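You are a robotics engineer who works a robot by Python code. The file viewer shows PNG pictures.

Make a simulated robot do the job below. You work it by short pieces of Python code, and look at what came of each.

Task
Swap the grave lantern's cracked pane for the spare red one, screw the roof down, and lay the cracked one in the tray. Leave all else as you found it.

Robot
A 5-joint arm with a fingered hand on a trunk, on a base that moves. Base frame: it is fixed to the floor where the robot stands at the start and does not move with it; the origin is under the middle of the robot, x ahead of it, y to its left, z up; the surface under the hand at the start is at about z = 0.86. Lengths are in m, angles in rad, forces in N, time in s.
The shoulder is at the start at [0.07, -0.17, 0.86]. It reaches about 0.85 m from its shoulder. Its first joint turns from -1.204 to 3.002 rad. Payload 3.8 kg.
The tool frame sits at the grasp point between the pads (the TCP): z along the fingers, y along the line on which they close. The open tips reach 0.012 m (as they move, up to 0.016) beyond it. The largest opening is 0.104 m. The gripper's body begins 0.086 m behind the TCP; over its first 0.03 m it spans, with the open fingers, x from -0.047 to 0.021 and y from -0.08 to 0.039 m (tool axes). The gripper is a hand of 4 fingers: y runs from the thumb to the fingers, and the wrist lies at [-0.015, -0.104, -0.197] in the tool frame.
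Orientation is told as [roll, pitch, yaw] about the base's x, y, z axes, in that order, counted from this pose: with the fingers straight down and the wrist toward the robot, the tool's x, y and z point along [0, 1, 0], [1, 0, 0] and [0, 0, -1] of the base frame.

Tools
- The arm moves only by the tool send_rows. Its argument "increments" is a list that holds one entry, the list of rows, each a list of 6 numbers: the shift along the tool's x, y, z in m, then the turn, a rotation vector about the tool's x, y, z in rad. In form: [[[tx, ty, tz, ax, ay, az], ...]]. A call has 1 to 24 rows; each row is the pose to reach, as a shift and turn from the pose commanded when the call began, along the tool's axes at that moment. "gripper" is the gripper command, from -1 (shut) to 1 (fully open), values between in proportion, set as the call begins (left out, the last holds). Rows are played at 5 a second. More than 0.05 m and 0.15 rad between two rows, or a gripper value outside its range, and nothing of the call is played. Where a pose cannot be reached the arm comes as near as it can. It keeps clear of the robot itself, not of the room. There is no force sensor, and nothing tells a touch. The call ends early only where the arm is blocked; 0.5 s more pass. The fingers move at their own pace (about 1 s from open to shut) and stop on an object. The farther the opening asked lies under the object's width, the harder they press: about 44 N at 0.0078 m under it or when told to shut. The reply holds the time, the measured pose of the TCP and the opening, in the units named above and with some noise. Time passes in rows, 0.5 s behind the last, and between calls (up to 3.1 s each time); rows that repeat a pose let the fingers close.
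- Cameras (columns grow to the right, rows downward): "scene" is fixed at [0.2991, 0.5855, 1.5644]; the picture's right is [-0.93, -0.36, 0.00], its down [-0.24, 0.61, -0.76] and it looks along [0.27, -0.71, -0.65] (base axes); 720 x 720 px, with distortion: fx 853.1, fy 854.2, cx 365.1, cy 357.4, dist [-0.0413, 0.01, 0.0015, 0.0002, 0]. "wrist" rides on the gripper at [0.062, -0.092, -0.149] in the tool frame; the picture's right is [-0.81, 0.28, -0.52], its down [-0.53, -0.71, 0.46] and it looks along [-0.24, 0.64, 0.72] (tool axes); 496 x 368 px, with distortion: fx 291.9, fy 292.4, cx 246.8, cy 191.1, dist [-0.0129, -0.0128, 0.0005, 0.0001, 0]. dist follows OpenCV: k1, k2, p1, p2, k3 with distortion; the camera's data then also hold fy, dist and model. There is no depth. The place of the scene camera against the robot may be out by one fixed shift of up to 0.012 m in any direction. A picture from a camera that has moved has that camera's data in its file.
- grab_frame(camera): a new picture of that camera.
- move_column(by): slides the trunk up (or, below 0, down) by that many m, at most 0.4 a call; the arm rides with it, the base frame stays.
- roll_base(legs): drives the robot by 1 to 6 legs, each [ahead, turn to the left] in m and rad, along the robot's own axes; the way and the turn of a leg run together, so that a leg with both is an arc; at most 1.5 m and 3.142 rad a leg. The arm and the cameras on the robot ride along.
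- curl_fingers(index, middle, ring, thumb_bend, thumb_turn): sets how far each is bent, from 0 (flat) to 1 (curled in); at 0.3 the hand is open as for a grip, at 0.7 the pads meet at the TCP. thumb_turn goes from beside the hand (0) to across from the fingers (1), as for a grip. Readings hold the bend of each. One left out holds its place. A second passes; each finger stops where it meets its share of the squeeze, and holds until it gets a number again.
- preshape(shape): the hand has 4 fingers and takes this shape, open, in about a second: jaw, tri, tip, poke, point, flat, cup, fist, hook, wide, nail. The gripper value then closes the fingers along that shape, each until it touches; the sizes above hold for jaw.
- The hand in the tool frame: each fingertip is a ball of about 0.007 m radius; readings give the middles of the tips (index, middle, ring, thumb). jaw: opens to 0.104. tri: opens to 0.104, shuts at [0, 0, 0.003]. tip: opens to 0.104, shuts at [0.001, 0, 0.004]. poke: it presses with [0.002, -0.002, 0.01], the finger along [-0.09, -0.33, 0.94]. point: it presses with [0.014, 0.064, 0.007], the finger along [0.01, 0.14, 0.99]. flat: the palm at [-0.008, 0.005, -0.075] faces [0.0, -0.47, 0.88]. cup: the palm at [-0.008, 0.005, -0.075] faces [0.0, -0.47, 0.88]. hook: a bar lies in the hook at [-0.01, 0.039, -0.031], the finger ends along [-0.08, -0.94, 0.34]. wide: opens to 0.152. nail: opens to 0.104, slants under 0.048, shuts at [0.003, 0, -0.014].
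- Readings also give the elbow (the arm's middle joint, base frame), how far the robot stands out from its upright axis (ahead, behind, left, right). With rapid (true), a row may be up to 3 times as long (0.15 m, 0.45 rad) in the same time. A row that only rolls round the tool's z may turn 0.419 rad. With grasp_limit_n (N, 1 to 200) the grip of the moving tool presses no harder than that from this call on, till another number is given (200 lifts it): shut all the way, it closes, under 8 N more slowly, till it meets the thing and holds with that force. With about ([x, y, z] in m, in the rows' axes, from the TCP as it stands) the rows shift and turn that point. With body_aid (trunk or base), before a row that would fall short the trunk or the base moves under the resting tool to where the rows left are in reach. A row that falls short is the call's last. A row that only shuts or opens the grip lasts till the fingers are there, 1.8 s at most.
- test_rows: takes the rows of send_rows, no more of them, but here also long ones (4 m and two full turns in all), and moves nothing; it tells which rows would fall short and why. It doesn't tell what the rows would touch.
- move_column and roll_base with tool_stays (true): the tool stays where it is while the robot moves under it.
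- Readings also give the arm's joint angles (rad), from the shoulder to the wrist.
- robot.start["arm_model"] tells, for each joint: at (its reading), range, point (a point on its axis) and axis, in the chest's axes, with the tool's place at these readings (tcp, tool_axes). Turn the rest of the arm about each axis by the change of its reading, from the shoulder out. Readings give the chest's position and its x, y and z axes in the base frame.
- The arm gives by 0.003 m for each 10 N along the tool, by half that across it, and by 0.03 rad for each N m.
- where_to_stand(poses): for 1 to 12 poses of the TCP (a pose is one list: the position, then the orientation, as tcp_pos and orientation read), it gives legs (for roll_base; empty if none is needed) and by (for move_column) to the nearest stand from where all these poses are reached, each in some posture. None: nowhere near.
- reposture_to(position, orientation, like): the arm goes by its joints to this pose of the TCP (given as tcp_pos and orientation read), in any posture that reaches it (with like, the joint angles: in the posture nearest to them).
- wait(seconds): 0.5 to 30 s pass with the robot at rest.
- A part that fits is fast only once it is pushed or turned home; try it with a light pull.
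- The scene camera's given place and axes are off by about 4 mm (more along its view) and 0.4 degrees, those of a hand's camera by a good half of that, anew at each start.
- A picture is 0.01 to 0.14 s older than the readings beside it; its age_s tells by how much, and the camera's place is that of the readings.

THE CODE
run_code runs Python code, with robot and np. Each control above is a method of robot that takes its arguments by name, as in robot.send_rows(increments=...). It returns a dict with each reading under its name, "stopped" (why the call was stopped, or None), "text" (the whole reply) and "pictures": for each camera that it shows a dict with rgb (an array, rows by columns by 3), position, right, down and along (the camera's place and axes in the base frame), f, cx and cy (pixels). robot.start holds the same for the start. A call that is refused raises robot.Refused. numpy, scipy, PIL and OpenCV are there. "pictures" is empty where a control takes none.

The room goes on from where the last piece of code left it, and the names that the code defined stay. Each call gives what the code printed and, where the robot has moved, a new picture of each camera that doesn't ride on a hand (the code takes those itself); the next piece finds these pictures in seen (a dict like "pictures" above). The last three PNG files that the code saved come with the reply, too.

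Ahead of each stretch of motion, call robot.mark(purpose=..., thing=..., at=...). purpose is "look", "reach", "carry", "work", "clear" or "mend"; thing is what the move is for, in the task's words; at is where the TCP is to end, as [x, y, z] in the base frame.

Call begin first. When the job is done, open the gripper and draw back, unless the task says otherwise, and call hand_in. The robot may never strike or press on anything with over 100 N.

Request:
begin()

```text
The code runs in /workdir/runs/start0.
time_s: 0.0
tcp_pos: [0.5959, -0.0664, 1.1139]
orientation: [0.001, 0.0, -0.001]
gripper_width: 0.1036
shape: jaw
bend: [0.3, 0.3, 0.3, 0.3, 0.97]
fingertips: [[0.006, 0.0573, 0.0023], [-0.0104, 0.0589, 0.0041], [-0.0286, 0.0596, 0.0003], [-0.0004, -0.0594, 0.0019]]
joint angles: [2.217, -0.143, 0.0, 0.382, 0.0, -1.953, 0.143]
elbow: [0.3223, -0.1247, 1.0891]
trunk travel left (down, up): [-0.312, 0.628]
robot x, y, heading: [0.001, 0.0013, -0.003]
stands out: [0.671, 0.272, 0.309, 0.309]
chest position: [-0.0002, -0.0003, 0.8605]
chest axes: [[1.0, 0.0, 0.0], [0.0, 1.0, 0.0001], [0.0, -0.0001, 1.0]]
at 0 s; pictures: scene
```

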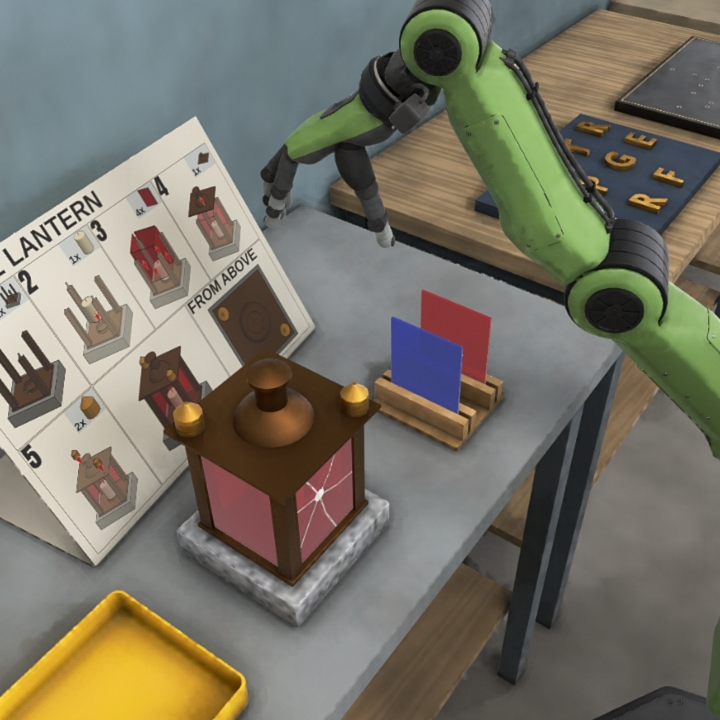

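```python
import numpy as np, cv2
from PIL import Image
print(robot.start.keys())
print(robot.start['arm_model'])
print({k:v for k,v in robot.start['pictures']['scene'].items() if k!='rgb'})
s=robot.grab_frame(camera='scene')
w=robot.grab_frame(camera='wrist')
print(w.keys())
print(w['text'])
S=s['pictures']['scene'];W=w['pictures']['wrist']
print({k:v for k,v in W.items() if k!='rgb'})
Image.fromarray(S['rgb']).crop((0,100,340,580)).resize((1020,1440),Image.LANCZOS).save('a.png')
Image.fromarray(S['rgb']).crop((150,270,520,640)).resize((1295,1295),Image.LANCZOS).save('b.png')
Image.fromarray(W['rgb']).resize((992,736),Image.LANCZOS).save('c.png')
```

```text
dict_keys(['stopped', 'text', 'time_s', 'tcp_pos', 'orientation', 'gripper_width', 'shape', 'bend', 'fingertips', 'joint angles', 'elbow', 'trunk travel left (down, up)', 'robot x, y, heading', 'stands out', 'chest position', 'chest axes', 'pictures', 'arm_model'])
{'at': [2.21604, -0.14382, 0.0, 0.38258, 0.0, -1.95302, 0.14382], 'range': [[-1.15192, 2.96706], [-0.40143, 2.56563], [0.0, 0.0], [0.03491, 2.51327], [0.0, 0.0], [-2.00713, 2.00713], [-3.00197, 3.00197]], 'point': [[0.07, -0.1003, 0.0001], [0.07, -0.1695, 0.0001], [0.1505, -0.1549, 0.0607], [0.3206, -0.1208, 0.2259], [0.392, -0.1071, 0.2876], [0.4901, -0.0815, 0.4516], [0.5232, -0.0815, 0.4076]], 'axis': [[0.0, -1.0, 0.0001], [0.6015, -0.0001, -0.7989], [0.0, 0.0, 0.0], [0.1145, -0.9897, 0.0863], [0.0, 0.0, 0.0], [0.1145, -0.9897, 0.0863], [0.6018, 0.0, -0.7987]], 'slides': [False, False, False, False, False, False, False], 'tcp': [0.5945, -0.0665, 0.2543], 'tool_axes': [[-0.0001, 1.0, -0.0001], [1.0, 0.0001, -0.0001], [-0.0001, -0.0001, -1.0]]}
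{'position': array([0.2991, 0.5855, 1.5644]), 'right': array([-0.932 , -0.3625,  0.    ]), 'down': array([-0.2364,  0.6078, -0.7581]), 'along': array([ 0.2748, -0.7065, -0.6522]), 'f': 853.1, 'cx': 365.1, 'cy': 357.4, 'fy': 854.2, 'dist': array([-0.0413,  0.01  ,  0.0015,  0.0002,  0.    ]), 'model': 'radial', 'age_s': 0.057}
dict_keys(['stopped', 'text', 'taken', 'pictures'])
taken
{'position': array([ 0.5017, -0.0055,  1.263 ]), 'right': array([ 0.2749, -0.8105,  0.5173]), 'down': array([-0.7133, -0.5327, -0.4554]), 'along': array([ 0.6447, -0.2438, -0.7246]), 'f': 291.9, 'cx': 246.8, 'cy': 191.1, 'fy': 292.4, 'dist': array([-0.0129, -0.0128,  0.0005,  0.0001,  0.    ]), 'model': 'radial', 'age_s': 0.021}
at 0 s; pictures: a.png, b.png, c.png
```

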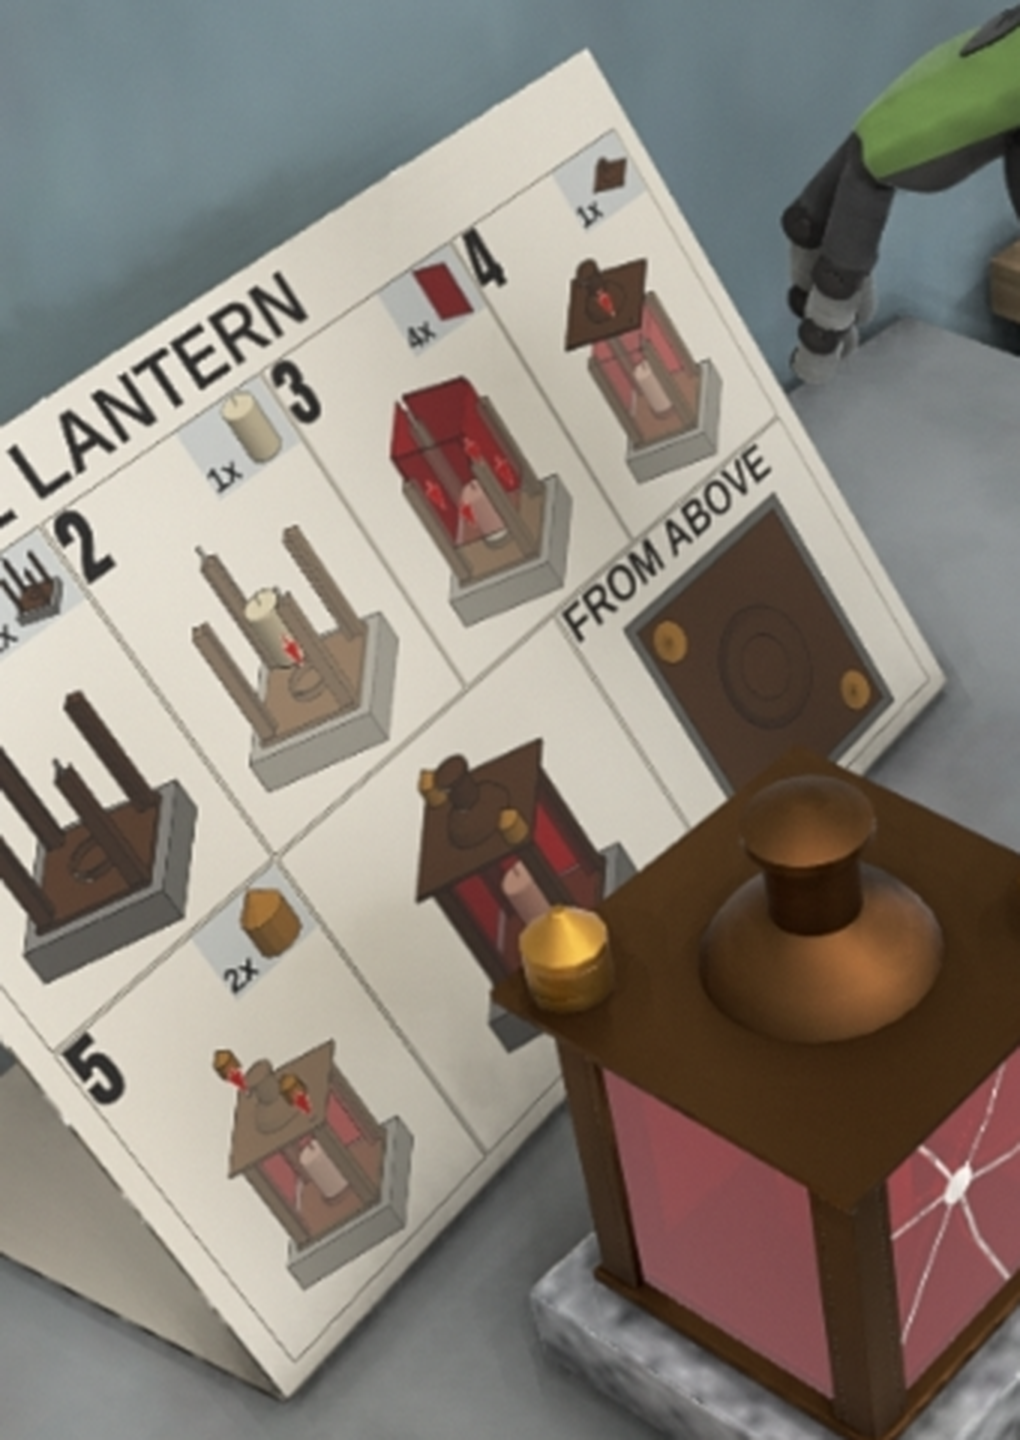

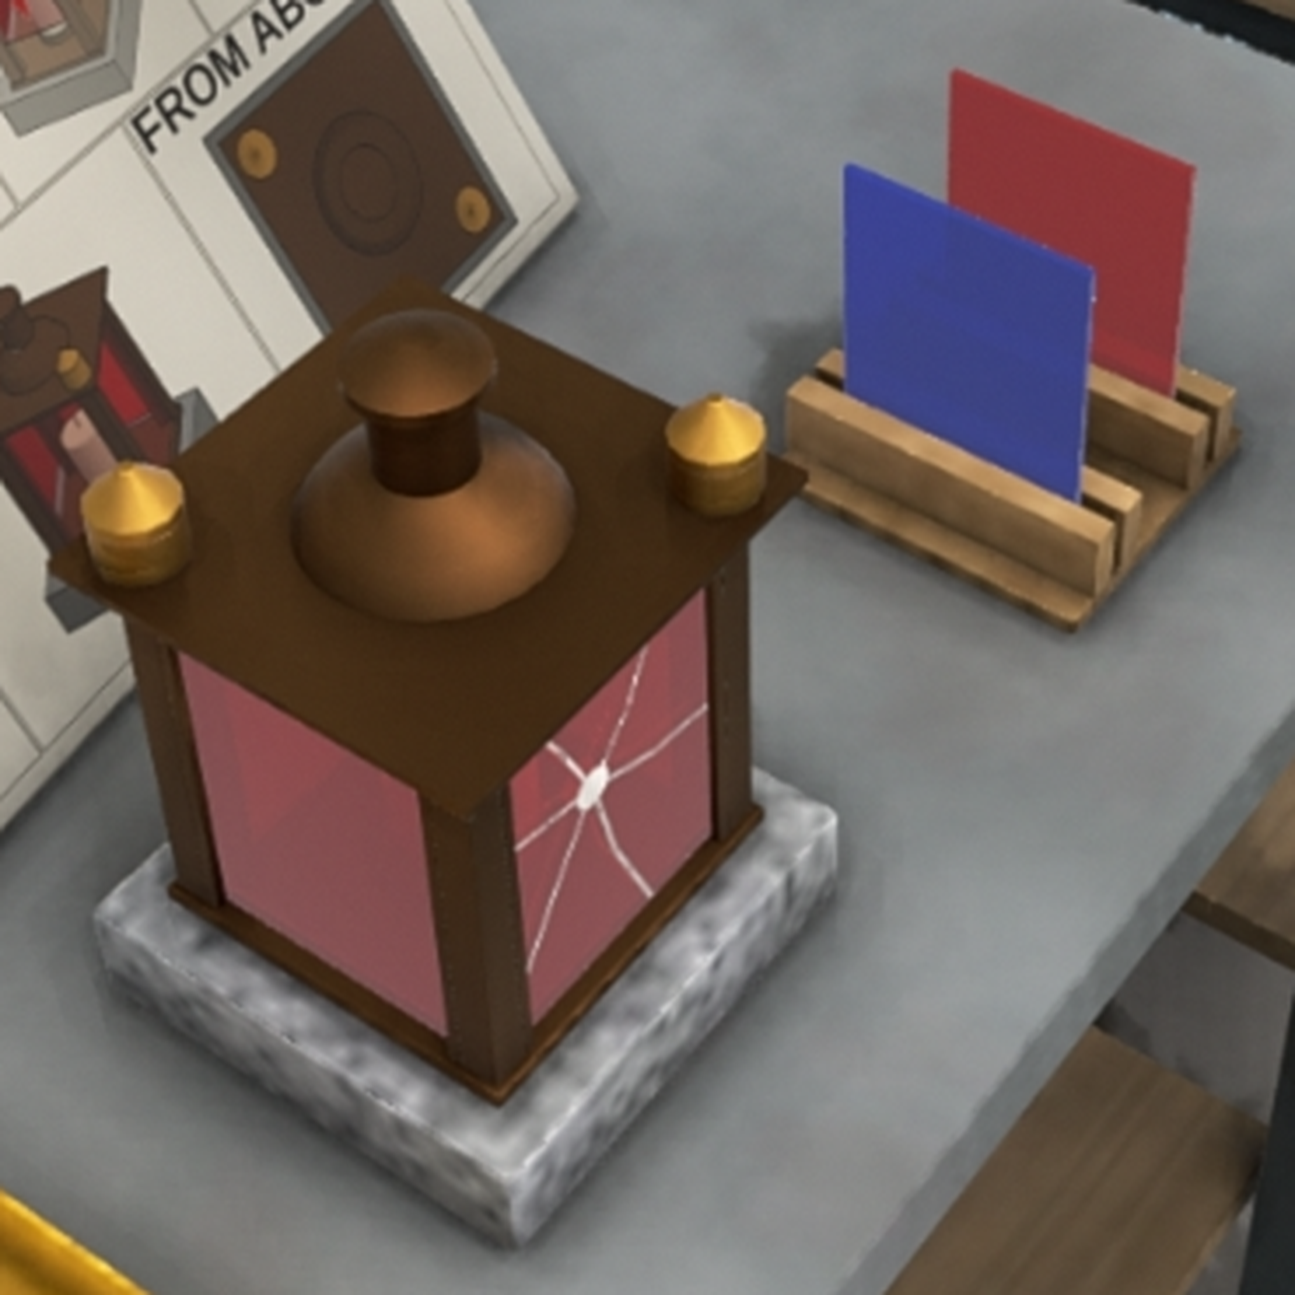

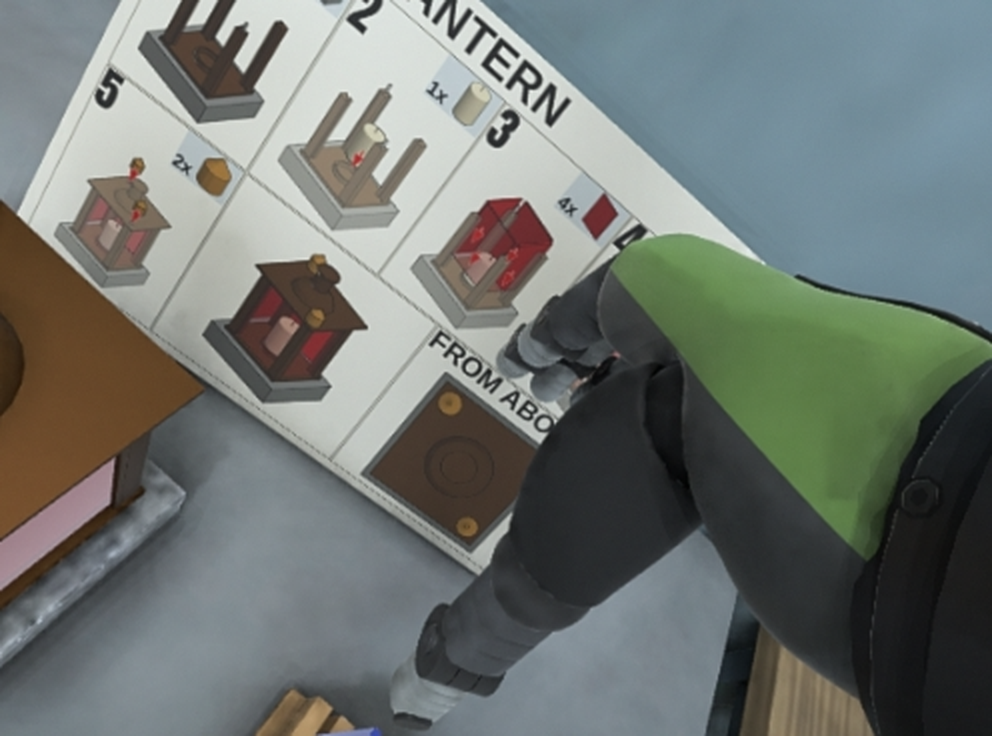

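```python
from scipy.spatial.transform import Rotation as Rot
from scipy.optimize import least_squares
np.set_printoptions(precision=4,suppress=True,linewidth=160)
def KD(c): return np.array([[c['f'],0,c['cx']],[0,c['fy'],c['cy']],[0,0,1.]]),np.array(c['dist'],float)
def CR(c):
    M=np.array([c['right'],c['down'],c['along']],float); u,_,vt=np.linalg.svd(M); return u@vt
def ray(c,uv):
    K,D=KD(c); p=cv2.undistortPoints(np.array([[uv]],float),K,D)[0,0]
    d=CR(c).T@np.array([p[0],p[1],1]); return d/np.linalg.norm(d)
def onz(c,uv,z):
    d=ray(c,uv); o=np.array(c['position']); return o+d*(z-o[2])/d[2]
def proj(c,P):
    P=np.atleast_2d(np.array(P,float)); K,D=KD(c)
    X=(P-np.array(c['position']))@CR(c).T
    return cv2.projectPoints(X,np.zeros(3),np.zeros(3),K,D)[0][:,0]
def tri(obs):
    A=np.zeros((3,3));b=np.zeros(3)
    for c,uv in obs:
        d=ray(c,uv);M=np.eye(3)-np.outer(d,d);A+=M;b+=M@np.array(c['position'])
    p=np.linalg.solve(A,b); return p,[proj(c,p)[0]-np.array(uv) for c,uv in obs]
def avg(cam,n=8):
    ims=[];
    for i in range(n):
        c=robot.grab_frame(camera=cam)['pictures'][cam]; ims.append(c)
    o=dict(ims[-1]); o['rgb']=np.clip(np.mean([i['rgb'].astype(float) for i in ims],0),0,255).astype(np.uint8)
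    for k in ['position','right','down','along']: o[k]=np.mean([i[k] for i in ims],0)
    return o
def crop(c,box,sc,name,pts=None,lines=None,gamma=1.0,grid=True):
    x0,y0,x1,y1=box
    im=c['rgb'][y0:y1,x0:x1]
    if gamma!=1: im=(255*(im/255.)**gamma).astype(np.uint8)
    im=cv2.resize(im,None,fx=sc,fy=sc,interpolation=cv2.INTER_CUBIC).copy()
    f=lambda p:(int(round(((p[0]-x0+.5)*sc-.5)*16)),int(round(((p[1]-y0+.5)*sc-.5)*16)))
    if grid:
        st=10 if sc>=5 else (20 if sc>=2.5 else 50)
        for x in range((x0//st+1)*st,x1,st):
            X=int((x-x0+.5)*sc); cv2.line(im,(X,0),(X,8),(255,255,0),1); cv2.putText(im,str(x),(X-12,20),0,0.38,(255,255,0),1)
        for y in range((y0//st+1)*st,y1,st):
            Y=int((y-y0+.5)*sc); cv2.line(im,(0,Y),(8,Y),(255,255,0),1); cv2.putText(im,str(y),(10,Y+4),0,0.38,(255,255,0),1)
    if pts is not None:
        for p in proj(c,pts): cv2.circle(im,f(p),40,(0,255,0),1,cv2.LINE_AA,4)
    if lines is not None:
        for L in lines:
            q=proj(c,L)
            for a,b in zip(q[:-1],q[1:]): cv2.line(im,f(a),f(b),(0,255,255),1,cv2.LINE_AA,4)
    Image.fromarray(im).save(name)
S0=avg('scene');W0=avg('wrist')
crop(S0,(150,335,400,635),4.5,'a.png',gamma=0.7)
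crop(S0,(360,275,520,460),7,'b.png',gamma=0.8)
crop(W0,(0,80,220,368),4.5,'c.png',gamma=0.8)
print(W0['position'],w['pictures']['wrist']['position'])
```

```text
[ 0.5017 -0.0055  1.263 ] [ 0.5017 -0.0055  1.263 ]
at 0 s; pictures: a.png, b.png, c.png
```

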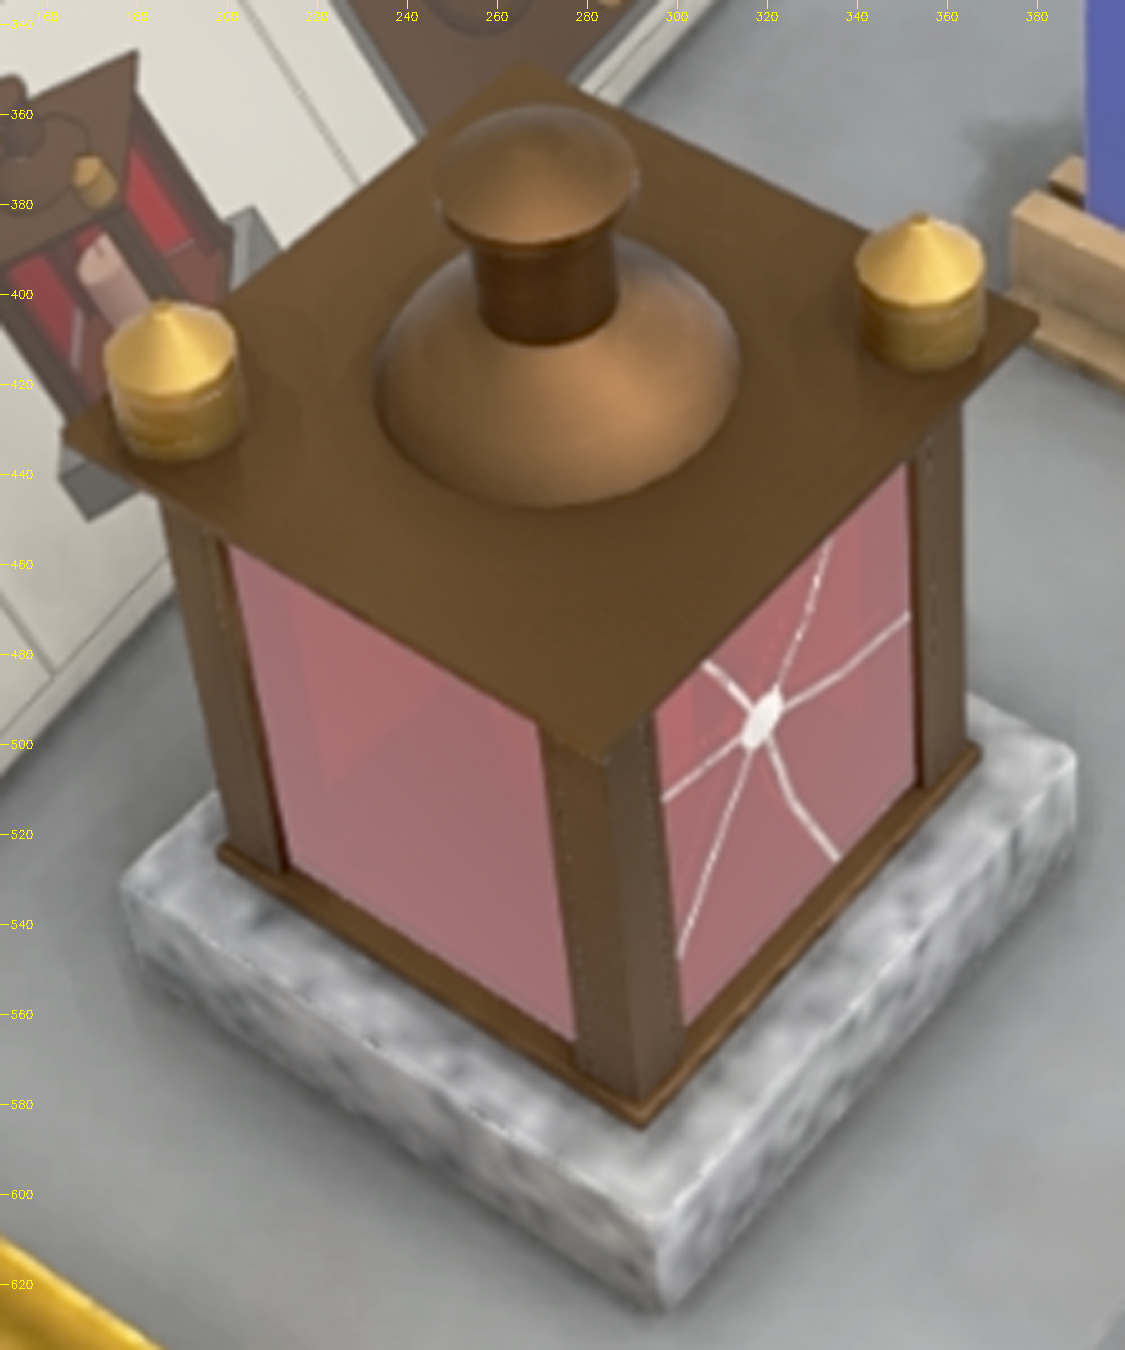

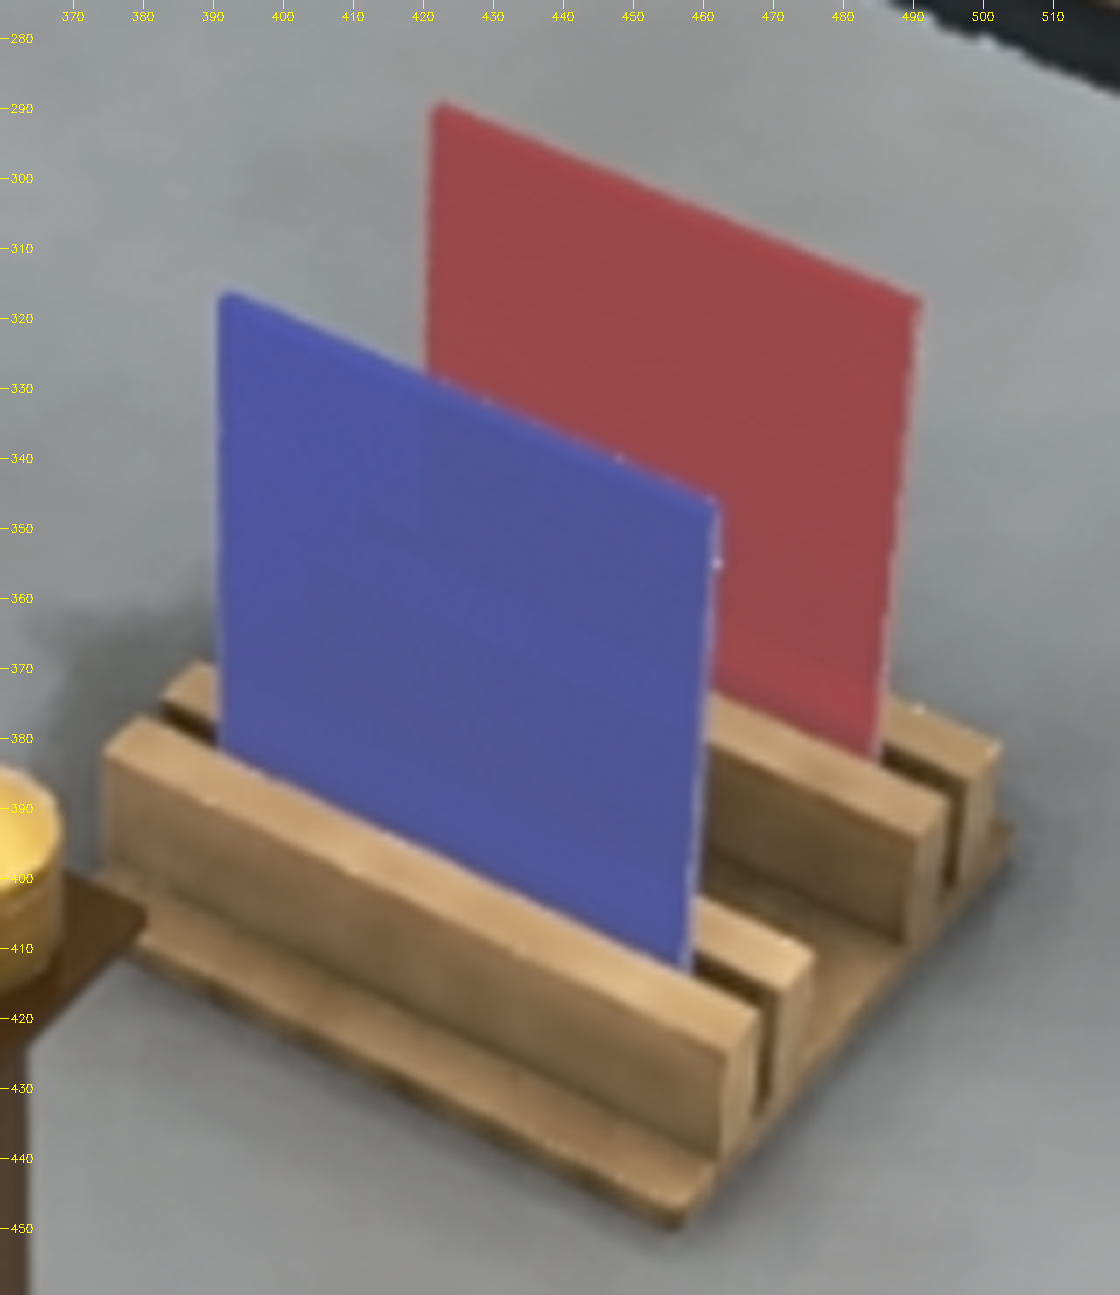

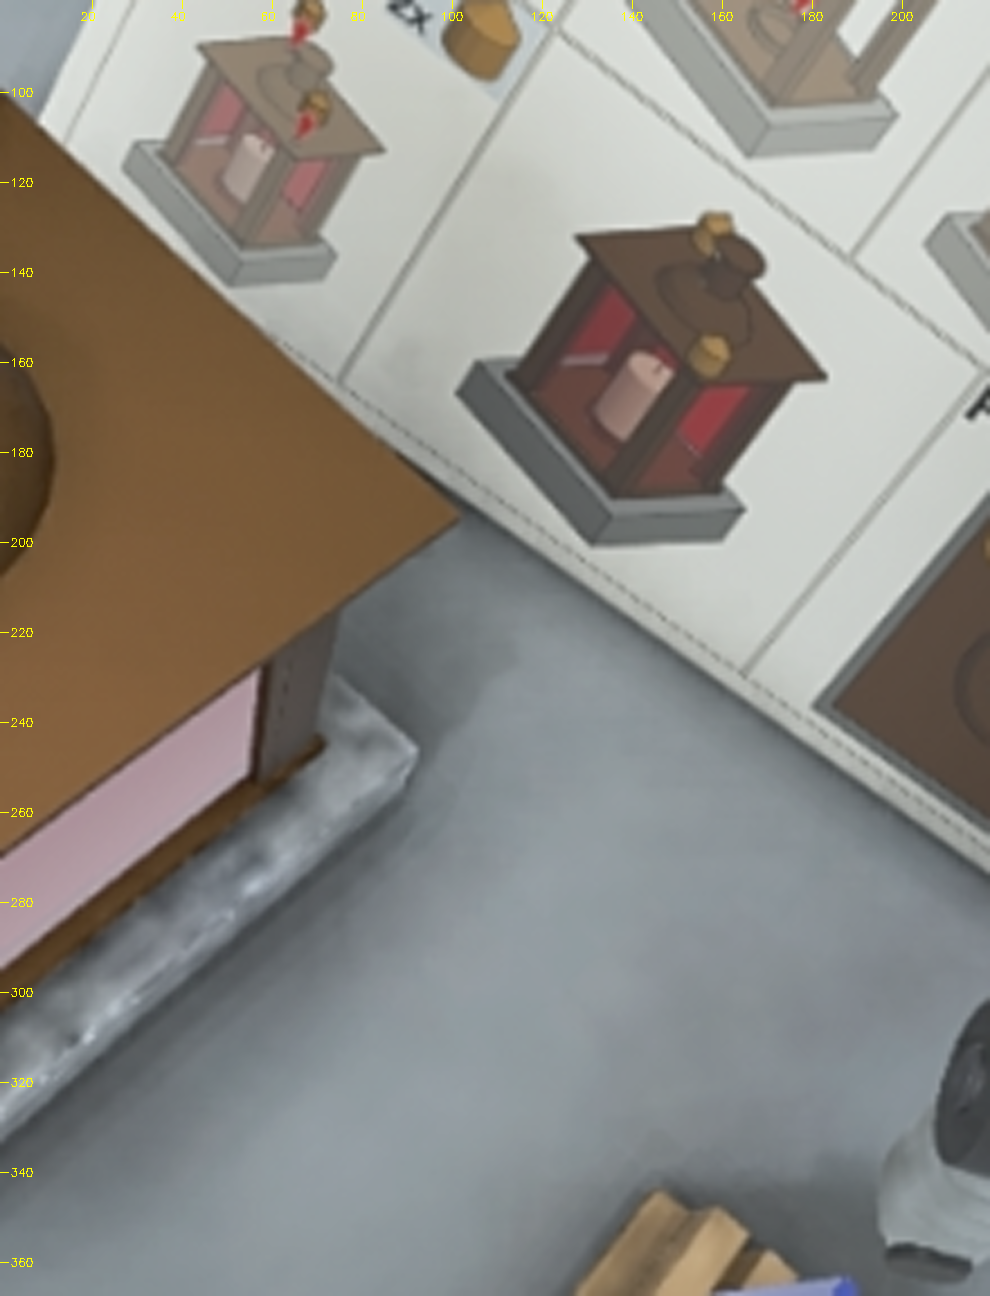

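```python
def cp(box,sc,X,Y): return np.array([box[0]+(X+.5)/sc-.5,box[1]+(Y+.5)/sc-.5])
a=lambda X,Y:cp((150,335),4.5,X,Y); b=lambda X,Y:cp((360,275),7,X,Y); c_=lambda X,Y:cp((0,80),4.5,X,Y)
print(tri([(S0,a(525,62)),(W0,c_(461,516))]))
print(tri([(S0,b(228,295)),(W0,c_(850,1282))]))
print(tri([(S0,b(103,750)),(W0,c_(660,1190))]))
def Rz(t): return np.array([[np.cos(t),-np.sin(t),0],[np.sin(t),np.cos(t),0],[0,0,1]])
def lant(p):
    cx,cy,yaw,hr,zr,hb,zb,hs,zs,hn,zn,zt=p[:12]
    L=lambda x,y,z:Rz(yaw)@np.array([x,y,0])+[cx,cy,z]
    return L,[(0,L(hr,hr,zr),a(63,428)),(0,L(hr,-hr,zr),a(525,62)),(0,L(-hr,-hr,zr),a(1039,317)),(0,L(-hr,hr,zr),a(603,755)),
     (0,L(hb,hb,zb),a(217,850)),(0,L(-hb,hb,zb),a(641,1115)),(0,L(-hb,-hb,zb),a(981,750)),
     (0,L(hs,hs,zs),a(118,880)),(0,L(-hs,hs,zs),a(662,1225)),(0,L(-hs,-hs,zs),a(1079,752)),(0,L(-hs,hs,zt),a(665,1320)),
     (0,L(hn,hn,zn),a(163,303)),(0,L(-hn,-hn,zn),a(920,217)),
     (1,L(hr,-hr,zr),c_(461,516)),(1,L(hb,-hb,zb),c_(326,742)),(1,L(hs,-hs,zs),c_(419,750))]
def res(p):
    r=[]
    for k,P,uv in lant(p)[1]:
        r+=list(proj([S0,W0][k],P+(p[12:15] if k==0 else 0))[0]-uv)
    return np.r_[r,p[12:15]/0.006,(p[11]-0.86)/0.003]
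f=least_squares(res,[0.55,0.12,-0.2,0.065,1.0,0.055,0.89,0.07,0.885,0.048,1.03,0.86,0,0,0]);print(f.x,f.fun)
pL=f.x
for uv in [(120,591),(245,680),(0,690),(240,710)]: print('tray',onz(S0,uv,0.88))
for uv in [(95,565),(315,328),(0,520)]: print('card',onz(S0,uv,0.86))
for uv in [(620,350),(345,715),(300,207),(565,305)]: print('table',onz(S0,uv,0.86))
for X,Y in [(680,1232),(1015,845),(103,915)]: print('rack',onz(S0,b(X,Y),0.86))
for X,Y in [(228,295),(718,500),(440,104),(920,298)]: print('pane',onz(S0,b(X,Y),0.97))
```

```text
(array([0.6183, 0.0305, 1.0318]), [array([-0.4392, -0.2642]), array([-0.327,  0.542])])
(array([ 0.5387, -0.1031,  0.9958]), [array([-2.6831, -0.18  ]), array([-0.4659,  4.0094])])
(array([ 0.5508, -0.08  ,  0.9168]), [array([-3.2237, -0.4193]), array([-0.8738,  3.9257])])
[ 0.5712  0.1141 -0.247   0.0682  1.029   0.0592  0.8988  0.0749  0.8931  0.0514  1.0599  0.8596 -0.002  -0.0007  0.0022] [ 0.2605  0.9772 -0.7887  0.0826  0.7452  0.0719  1.0179 -0.8106 -0.0883 -0.5311  0.1219  0.737  -0.5159 -0.4434 -0.105  -0.5138 -1.6232  0.6498 -0.6451
 -0.0207 -0.3114 -0.0452  0.7327 -0.0305  0.7564 -0.1157  0.0489 -0.5416 -0.2522  0.5136  0.2542  0.2434 -0.3294 -0.1149  0.3676 -0.134 ]
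tray [0.6802 0.2397 0.88  ]
tray [0.53   0.2763 0.88  ]
tray [0.7207 0.3621 0.88  ]
tray [0.5215 0.3019 0.88  ]
card [0.7314 0.2131 0.86  ]
card [ 0.679 -0.209  0.86 ]
card [0.8572 0.2025 0.86  ]
table [ 0.2963 -0.31    0.86  ]
table [0.4423 0.2648 0.86  ]
table [ 0.8261 -0.4827  0.86  ]
table [ 0.381 -0.379  0.86 ]
rack [ 0.4418 -0.0655  0.86  ]
rack [ 0.4139 -0.1734  0.86  ]
rack [ 0.5541 -0.1003  0.86  ]
pane [ 0.5466 -0.1352  0.97  ]
pane [ 0.4582 -0.1143  0.97  ]
pane [ 0.5311 -0.1972  0.97  ]
pane [ 0.4421 -0.1751  0.97  ]
at 0 s; pictures: none, as the robot has not moved
```

```python
AM=robot.start['arm_model']
q0=np.array(AM['at']);AX=np.array(AM['axis']);PT=np.array(AM['point']);RG=np.array(AM['range'])
JI=[0,1,3,5,6]
T0R=np.array(AM['tool_axes']).T; T0P=np.array(AM['tcp'])
R0=np.array([[0,1,0],[1,0,0],[0,0,-1.]]).T
def fkc(q,allp=False):
    R=np.eye(3);t=np.zeros(3);pts=[]
    for i in JI:
        pts.append(R@PT[i]+t)
        Ri=Rot.from_rotvec(AX[i]/np.linalg.norm(AX[i])*(q[i]-q0[i])).as_matrix()
        t=R@(PT[i]-Ri@PT[i])+t; R=R@Ri
    if allp: return R@T0P+t,R@T0R,pts
    return R@T0P+t,R@T0R
def fk(q,h,base=(0,0,0),allp=False):
    o=fkc(q,True);B=Rz(base[2]);c=np.array([base[0],base[1],h])
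    if allp: return B@o[0]+c,B@o[1],[B@p+c for p in o[2]]
    return B@o[0]+c,B@o[1]
def rpy2R(o): return Rot.from_euler('xyz',o).as_matrix()@R0
def R2rpy(R): return Rot.from_matrix(R@R0.T).as_euler('xyz')
def full(x): 
    q=np.zeros(7);q[JI]=x[:5];return q
def ik(p,R,base=(0,0,0),x0=None):
    if x0 is None: x0=np.r_[q0[JI],0.86]
    def r(x):
        P,Q=fk(full(x),x[5],base); return np.r_[P-p,0.2*Rot.from_matrix(Q@R.T).as_rotvec()]
    lo=np.r_[RG[JI,0],0.8605-0.312];hi=np.r_[RG[JI,1],0.8605+0.628]
    f=least_squares(r,np.clip(x0,lo+1e-4,hi-1e-4),bounds=(lo,hi),xtol=1e-9,ftol=1e-9,max_nfev=60)
    return f.x,np.linalg.norm(f.fun)
print(fk(q0,0.8605))
import time
t=time.time()
nA=np.array([0.5088,0.0768,1.04]);nB=np.array([0.6336,0.1513,1.04])
rng=np.random.default_rng(0)
def allik(p,R,base,n=10):
    sols=[]
    for k in range(n):
        x0=np.r_[rng.uniform([0,-0.3,0.1,-2,-2],[2.8,1.8,2,0,2]),rng.uniform(0.7,1.4)]
        x,e=ik(p,R,base,x0)
        if e<1e-3 and not any(np.abs(x-s).max()<0.02 for s in sols): sols.append(x)
    return sols
for yaw in np.radians(np.arange(-60,121,15)):
    print(round(np.degrees(yaw)),allik(nA,rpy2R([0,0,yaw]),(0,0,0),5))
print(time.time()-t)
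```

```text
(array([ 0.5945, -0.0665,  1.1148]), array([[-0.0001,  1.    , -0.0001],
       [ 1.    ,  0.0001, -0.0001],
       [-0.0001, -0.0001, -1.    ]]))
-60 []
-45 []
-30 []
-15 []
0 []
15 []
30 []
45 []
60 []
75 []
90 []
105 []
120 []
5.044321298599243
at 0 s; pictures: none, as the robot has not moved
```

```python
print(RG[JI])
for h in [0]:
  for yaw in [0,0.2,0.5,-0.2,-0.5]:
    print(yaw,robot.where_to_stand(poses=[[*nA,0,0,yaw]])['text'])
# sample of all fingers-down postures
def down_solutions(j0,j1,j3):
    # find j5,j6 with tool z straight down
    out=[]
    def r(v):
        P,Q=fkc(full([j0,j1,j3,v[0],v[1]])); return Q[:,2]-[0,0,-1]
    for s in [(-1.5,0)]:
        f=least_squares(r,s,bounds=([-2.007,-3],[2.007,3]))
        if np.linalg.norm(f.fun)<1e-4:
            P,Q=fkc(full([j0,j1,j3,*f.x])); out.append((P,R2rpy(Q)[2],f.x))
    return out
for j0 in [0.3,0.8,1.2,1.57,1.9,2.2]:
  for j1 in [-0.35,0,0.5,1.0,1.5]:
    for j3 in [0.2,0.7,1.2,1.7]:
        for P,y,x in down_solutions(j0,j1,j3): print(j0,j1,j3,P,round(np.degrees(y)),x)
```

```text
[[-1.1519  2.9671]
 [-0.4014  2.5656]
 [ 0.0349  2.5133]
 [-2.0071  2.0071]
 [-3.002   3.002 ]]
0 legs: [[0.0, -0.983], [-0.2704, 0.0], [0.0, 0.983]]
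by: 0.3
0.2 legs: [[0.0, -0.464], [-0.1677, 0.0], [0.0, 0.726]]
by: 0.3
0.5 legs: None
by: None
-0.2 legs: None
by: None
-0.5 legs: None
by: None
0.3 -0.35 0.2 [ 0.3762  0.1144 -0.7396] 34 [ 0.0456 -0.5752]
0.3 -0.35 0.7 [ 0.4897  0.098  -0.6575] 34 [-0.4544 -0.5752]
0.3 -0.35 1.2 [ 0.5497  0.0618 -0.5351] 34 [-0.9544 -0.5752]
0.3 -0.35 1.7 [ 0.5415  0.0147 -0.4024] 34 [-1.4544 -0.5752]
0.3 0 0.2 [ 0.4131 -0.1545 -0.7757] 0 [0.1457 0.0003]
0.3 0 0.7 [ 0.5257 -0.1545 -0.6908] 0 [-0.3543  0.0003]
0.3 0 1.2 [ 0.5838 -0.1545 -0.5623] 0 [-0.8543  0.0003]
0.3 0 1.7 [ 0.5732 -0.1545 -0.4217] 0 [-1.3543  0.0003]
0.3 0.5 0.2 [ 0.3618 -0.5418 -0.7028] -52 [-0.0844  0.8651]
0.3 0.5 0.7 [ 0.4761 -0.5189 -0.6235] -52 [-0.5844  0.8651]
0.3 0.5 1.2 [ 0.538  -0.4682 -0.5073] -52 [-1.0844  0.8651]
0.3 0.5 1.7 [ 0.5324 -0.4023 -0.3828] -52 [-1.5844  0.8651]
0.8 -0.35 0.2 [ 0.6082  0.1146 -0.5641] 34 [-0.4261 -0.4079]
0.8 -0.35 0.7 [ 0.6684  0.0983 -0.4377] 34 [-0.9261 -0.4079]
0.8 -0.35 1.2 [ 0.6624  0.0621 -0.3015] 34 [-1.4261 -0.4079]
0.8 -0.35 1.7 [ 0.5916  0.015  -0.189 ] 34 [-1.9261 -0.4079]
0.8 0 0.2 [ 0.6612 -0.1545 -0.5904] 0 [-0.3543  0.0003]
0.8 0 0.7 [ 0.7193 -0.1545 -0.462 ] 0 [-0.8543  0.0003]
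0.8 0 1.2 [ 0.7087 -0.1545 -0.3213] 0 [-1.3543  0.0003]
0.8 0 1.7 [ 0.632  -0.1545 -0.203 ] 0 [-1.8543  0.0003]
0.8 0.5 0.2 [ 0.5813 -0.5379 -0.5373] -49 [-0.5052  0.5885]
0.8 0.5 0.7 [ 0.6436 -0.515  -0.4129] -49 [-1.0052  0.5885]
0.8 0.5 1.2 [ 0.6423 -0.4643 -0.2813] -49 [-1.5052  0.5885]
0.8 0.5 1.7 [ 0.5776 -0.3984 -0.1747] -49 [-2.0052  0.5885]
0.8 1.0 0.2 [ 0.3087 -0.7905 -0.3908] -122 [-1.1187  1.3425]
0.8 1.0 0.7 [ 0.3826 -0.7502 -0.2776] -122 [-1.6187  1.3425]
1.2 -0.35 0.2 [ 0.721   0.107  -0.3562] 28 [-0.7853 -0.2076]
1.2 -0.35 0.7 [ 0.7272  0.0906 -0.2163] 28 [-1.2853 -0.2076]
1.2 -0.35 1.2 [ 0.6687  0.0544 -0.0932] 28 [-1.7853 -0.2076]
1.2 0 0.2 [ 0.7759 -0.1545 -0.3698] 0 [-0.7543  0.0002]
1.2 0 0.7 [ 0.7794 -0.1545 -0.2289] 0 [-1.2543  0.0002]
1.2 0 1.2 [ 0.7149 -0.1545 -0.1035] 0 [-1.7543  0.0002]
1.2 0.5 0.2 [ 0.6895 -0.5247 -0.3422] -41 [-0.8171  0.293 ]
1.2 0.5 0.7 [ 0.6985 -0.5018 -0.2033] -41 [-1.3171  0.293 ]
1.2 0.5 1.2 [ 0.646  -0.4512 -0.0826] -41 [-1.8171  0.293 ]
1.2 1.0 0.2 [ 0.4364 -0.7945 -0.266 ] -81 [-0.9877  0.5312]
1.2 1.0 0.7 [ 0.4604 -0.7542 -0.133 ] -81 [-1.4877  0.5312]
1.2 1.0 1.2 [ 0.4411 -0.6654 -0.0252] -81 [-1.9877  0.5312]
1.2 1.5 0.2 [ 0.0984 -0.8912 -0.16  ] -117 [-1.201  0.644]
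1.2 1.5 0.7 [ 0.1433 -0.8435 -0.0351] -117 [-1.701  0.644]
1.57 -0.35 0.2 [ 0.7484  0.0941 -0.1406] 20 [-1.1243 -0.0002]
1.57 -0.35 0.7 [ 0.7035  0.0778 -0.008 ] 20 [-1.6243 -0.0002]
1.57 0 0.2 [ 0.7977 -0.1545 -0.1406] 0 [-1.1243  0.0002]
1.57 0 0.7 [ 0.7499 -0.1545 -0.008 ] 0 [-1.6243  0.0002]
1.57 0.5 0.2 [ 0.7158 -0.5052 -0.1406] -29 [-1.1245  0.0008]
1.57 0.5 0.7 [ 0.6739 -0.4823 -0.0079] -29 [-1.6245  0.0008]
1.57 1.0 0.2 [ 0.4758 -0.7737 -0.1404] -57 [-1.1247  0.0011]
1.57 1.0 0.7 [ 0.45   -0.7334 -0.0077] -57 [-1.6247  0.0011]
1.57 1.5 0.2 [ 0.1364 -0.8942 -0.1402] -86 [-1.1251  0.0012]
1.57 1.5 0.7 [ 0.1331 -0.8465 -0.0075] -86 [-1.6251  0.0012]
1.9 -0.35 0.2 [0.7054 0.0781 0.046 ] 11 [-1.4439  0.1855]
1.9 -0.35 0.7 [0.62   0.0617 0.157 ] 11 [-1.9439  0.1855]
1.9 0 0.2 [ 0.7457 -0.1545  0.0583] 0 [-1.4543  0.0002]
1.9 0 0.7 [ 0.6576 -0.1544  0.1683] 0 [-1.9543  0.0002]
1.9 0.5 0.2 [ 0.6738 -0.4813  0.0336] -15 [-1.4328 -0.2603]
1.9 0.5 0.7 [ 0.5912 -0.4584  0.1456] -15 [-1.9328 -0.2603]
1.9 1.0 0.2 [ 0.4653 -0.7395 -0.0343] -34 [-1.3617 -0.469 ]
1.9 1.0 0.7 [ 0.398  -0.6992  0.0829] -34 [-1.8617 -0.469 ]
1.9 1.5 0.2 [ 0.1602 -0.8727 -0.1289] -59 [-1.2285 -0.5656]
1.9 1.5 0.7 [ 0.1141 -0.825  -0.0045] -59 [-1.7285 -0.5656]
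2.2 -0.35 0.2 [0.614  0.0603 0.1934] 1 [-1.7533  0.3422]
2.2 0 0.2 [ 0.6447 -0.1544  0.2157] 0 [-1.7543  0.0002]
2.2 0.5 0.2 [ 0.5833 -0.4548  0.1708] -1 [-1.7521 -0.4878]
2.2 1.0 0.2 [ 0.4137 -0.6832  0.0471] -2 [-1.7411 -0.9664]
2.2 1.5 0.2 [ 0.1775 -0.7958 -0.1251] -11 [-1.6583 -1.3492]
at 0 s; pictures: scene
```

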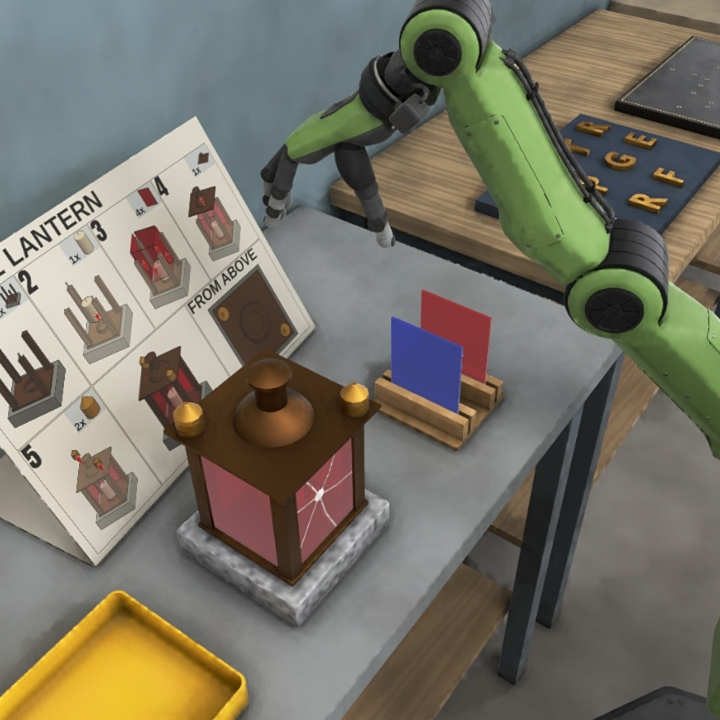

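```python
# fast analytic-ish family: continuation in yaw at given relative xy
def family(xy,z=1.04,ymin=-200,ymax=60,step=5):
    p=np.array([xy[0],xy[1],z])
    az=np.arctan2(xy[1]+0.17,xy[0]-0.07)
    x0=np.array([1.57,-az,0.5,-1.4,0,1.1])
    y0=int(round(np.degrees(az)/step)*step)
    out={}
    for d in (1,-1):
        x=x0.copy();y=y0;fails=0
        while ymin<=y<=ymax and fails<5:
            x2,e=ik(p,rpy2R([0,0,np.radians(y)]),(0,0,0),x)
            if e<5e-4: out[y]=x2;x=x2;fails=0
            else: fails+=1
            y+=d*step
    return dict(sorted(out.items()))
t=time.time()
for azd in [-45,-60,-75,-90,-105]:
  for r in [0.62,0.65,0.67,0.69,0.71]:
    xy=np.array([0.07,-0.17])+r*np.array([np.cos(np.radians(azd)),np.sin(np.radians(azd))])
    F=family(xy,step=10)
    print(azd,r,xy,' '.join(f"{y}:{x[5]-1.04:.3f}" for y,x in F.items()))
print(time.time()-t)
```

```text
-45 0.62 [ 0.5084 -0.6084] -90:0.203 -80:0.107 -70:0.045 -60:-0.004 -50:-0.044 -40:-0.076 -30:-0.098 -20:-0.108 -10:-0.102 0:-0.071
-45 0.65 [ 0.5296 -0.6296] -80:0.163 -70:0.082 -60:0.026 -50:-0.017 -40:-0.047 -30:-0.066 -20:-0.067 -10:-0.040
-45 0.67 [ 0.5438 -0.6438] -80:0.235 -70:0.115 -60:0.051 -50:0.007 -40:-0.023 -30:-0.036 -20:-0.025
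-45 0.69 [ 0.5579 -0.6579] -70:0.163 -60:0.085 -50:0.037 -40:0.009 -30:0.005
-45 0.71 [ 0.572 -0.672] -60:0.132 -50:0.078 -40:0.056
-60 0.62 [ 0.38   -0.7069] -130:0.205 -90:0.015 -80:-0.015 -70:-0.039 -60:-0.059 -50:-0.073 -40:-0.081 -30:-0.082 -20:-0.073 -10:-0.052 0:-0.013
-60 0.65 [ 0.395  -0.7329] -120:0.230 -110:0.143 -100:0.090 -90:0.048 -80:0.015 -70:-0.012 -60:-0.031 -50:-0.044 -40:-0.049 -30:-0.042 -20:-0.021 -10:0.029
-60 0.67 [ 0.405  -0.7502] -110:0.206 -100:0.128 -90:0.078 -80:0.040 -70:0.012 -60:-0.008 -50:-0.019 -40:-0.019 -30:-0.004 -20:0.042
-60 0.69 [ 0.415  -0.7676] -100:0.188 -90:0.117 -80:0.073 -70:0.042 -60:0.022 -50:0.015 -40:0.023 -30:0.069
-60 0.71 [ 0.425  -0.7849] -90:0.185 -80:0.120 -70:0.083 -60:0.065 -50:0.066
-75 0.62 [ 0.2305 -0.7689] -100:-0.030 -90:-0.044 -80:-0.054 -70:-0.060 -60:-0.062 -50:-0.059 -40:-0.051 -30:-0.036 -20:-0.012 -10:0.025 0:0.093
-75 0.65 [ 0.2382 -0.7979] -150:0.214 -140:0.129 -130:0.082 -120:0.047 -110:0.020 -100:-0.000 -90:-0.016 -80:-0.026 -70:-0.032 -60:-0.032 -50:-0.025 -40:-0.011 -30:0.015 -20:0.061
-75 0.67 [ 0.2434 -0.8172] -140:0.223 -130:0.128 -120:0.082 -110:0.049 -100:0.025 -90:0.008 -80:-0.003 -70:-0.008 -60:-0.006 -50:0.005 -40:0.028 -30:0.073
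-75 0.69 [ 0.2486 -0.8365] -120:0.132 -110:0.087 -100:0.058 -90:0.038 -80:0.026 -70:0.023 -60:0.029 -50:0.049 -40:0.098
-75 0.71 [ 0.2538 -0.8558] -110:0.151 -100:0.105 -90:0.080 -80:0.068 -70:0.068 -60:0.085
-90 0.62 [ 0.07 -0.79] -120:-0.050 -110:-0.056 -100:-0.058 -90:-0.056 -80:-0.051 -70:-0.042 -60:-0.028 -50:-0.010 -40:0.014 -30:0.046 -20:0.091 -10:0.202
-90 0.65 [ 0.07 -0.82] -170:0.193 -160:0.087 -150:0.044 -140:0.015 -130:-0.006 -120:-0.020 -110:-0.028 -100:-0.030 -90:-0.029 -80:-0.022 -70:-0.010 -60:0.007 -50:0.033 -40:0.069 -30:0.130
-90 0.67 [ 0.07 -0.84] -150:0.094 -140:0.051 -130:0.024 -120:0.007 -110:-0.003 -100:-0.007 -90:-0.005 -80:0.003 -70:0.017 -60:0.040 -50:0.075 -40:0.139
-90 0.69 [ 0.07 -0.86] -140:0.108 -130:0.065 -120:0.041 -110:0.028 -100:0.022 -90:0.025 -80:0.035 -70:0.055 -60:0.088 -50:0.169
-90 0.71 [ 0.07 -0.88] -130:0.145 -120:0.093 -110:0.072 -100:0.064 -90:0.067 -80:0.083 -70:0.118
-105 0.62 [-0.0905 -0.7689] -190:0.043 -150:-0.068 -140:-0.074 -130:-0.075 -120:-0.070 -110:-0.061 -100:-0.047 -90:-0.030 -80:-0.009 -70:0.017 -60:0.048 -50:0.085 -40:0.135 -30:0.227
-105 0.65 [-0.0982 -0.7979] -180:0.091 -170:0.025 -160:-0.010 -150:-0.031 -140:-0.042 -130:-0.045 -120:-0.043 -110:-0.034 -100:-0.019 -90:0.000 -80:0.025 -70:0.057 -60:0.100 -50:0.162
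-105 0.67 [-0.1034 -0.8172] -170:0.111 -160:0.036 -150:0.004 -140:-0.013 -130:-0.020 -120:-0.019 -110:-0.010 -100:0.005 -90:0.026 -80:0.056 -70:0.096 -60:0.158
-105 0.69 [-0.1086 -0.8365] -150:0.057 -140:0.026 -130:0.013 -120:0.012 -110:0.019 -100:0.035 -90:0.061 -80:0.098 -70:0.161
-105 0.71 [-0.1138 -0.8558] -140:0.101 -130:0.064 -120:0.055 -110:0.061 -100:0.079 -90:0.113 -80:0.192
15.969977378845215
at 0 s; pictures: none, as the robot has not moved
```

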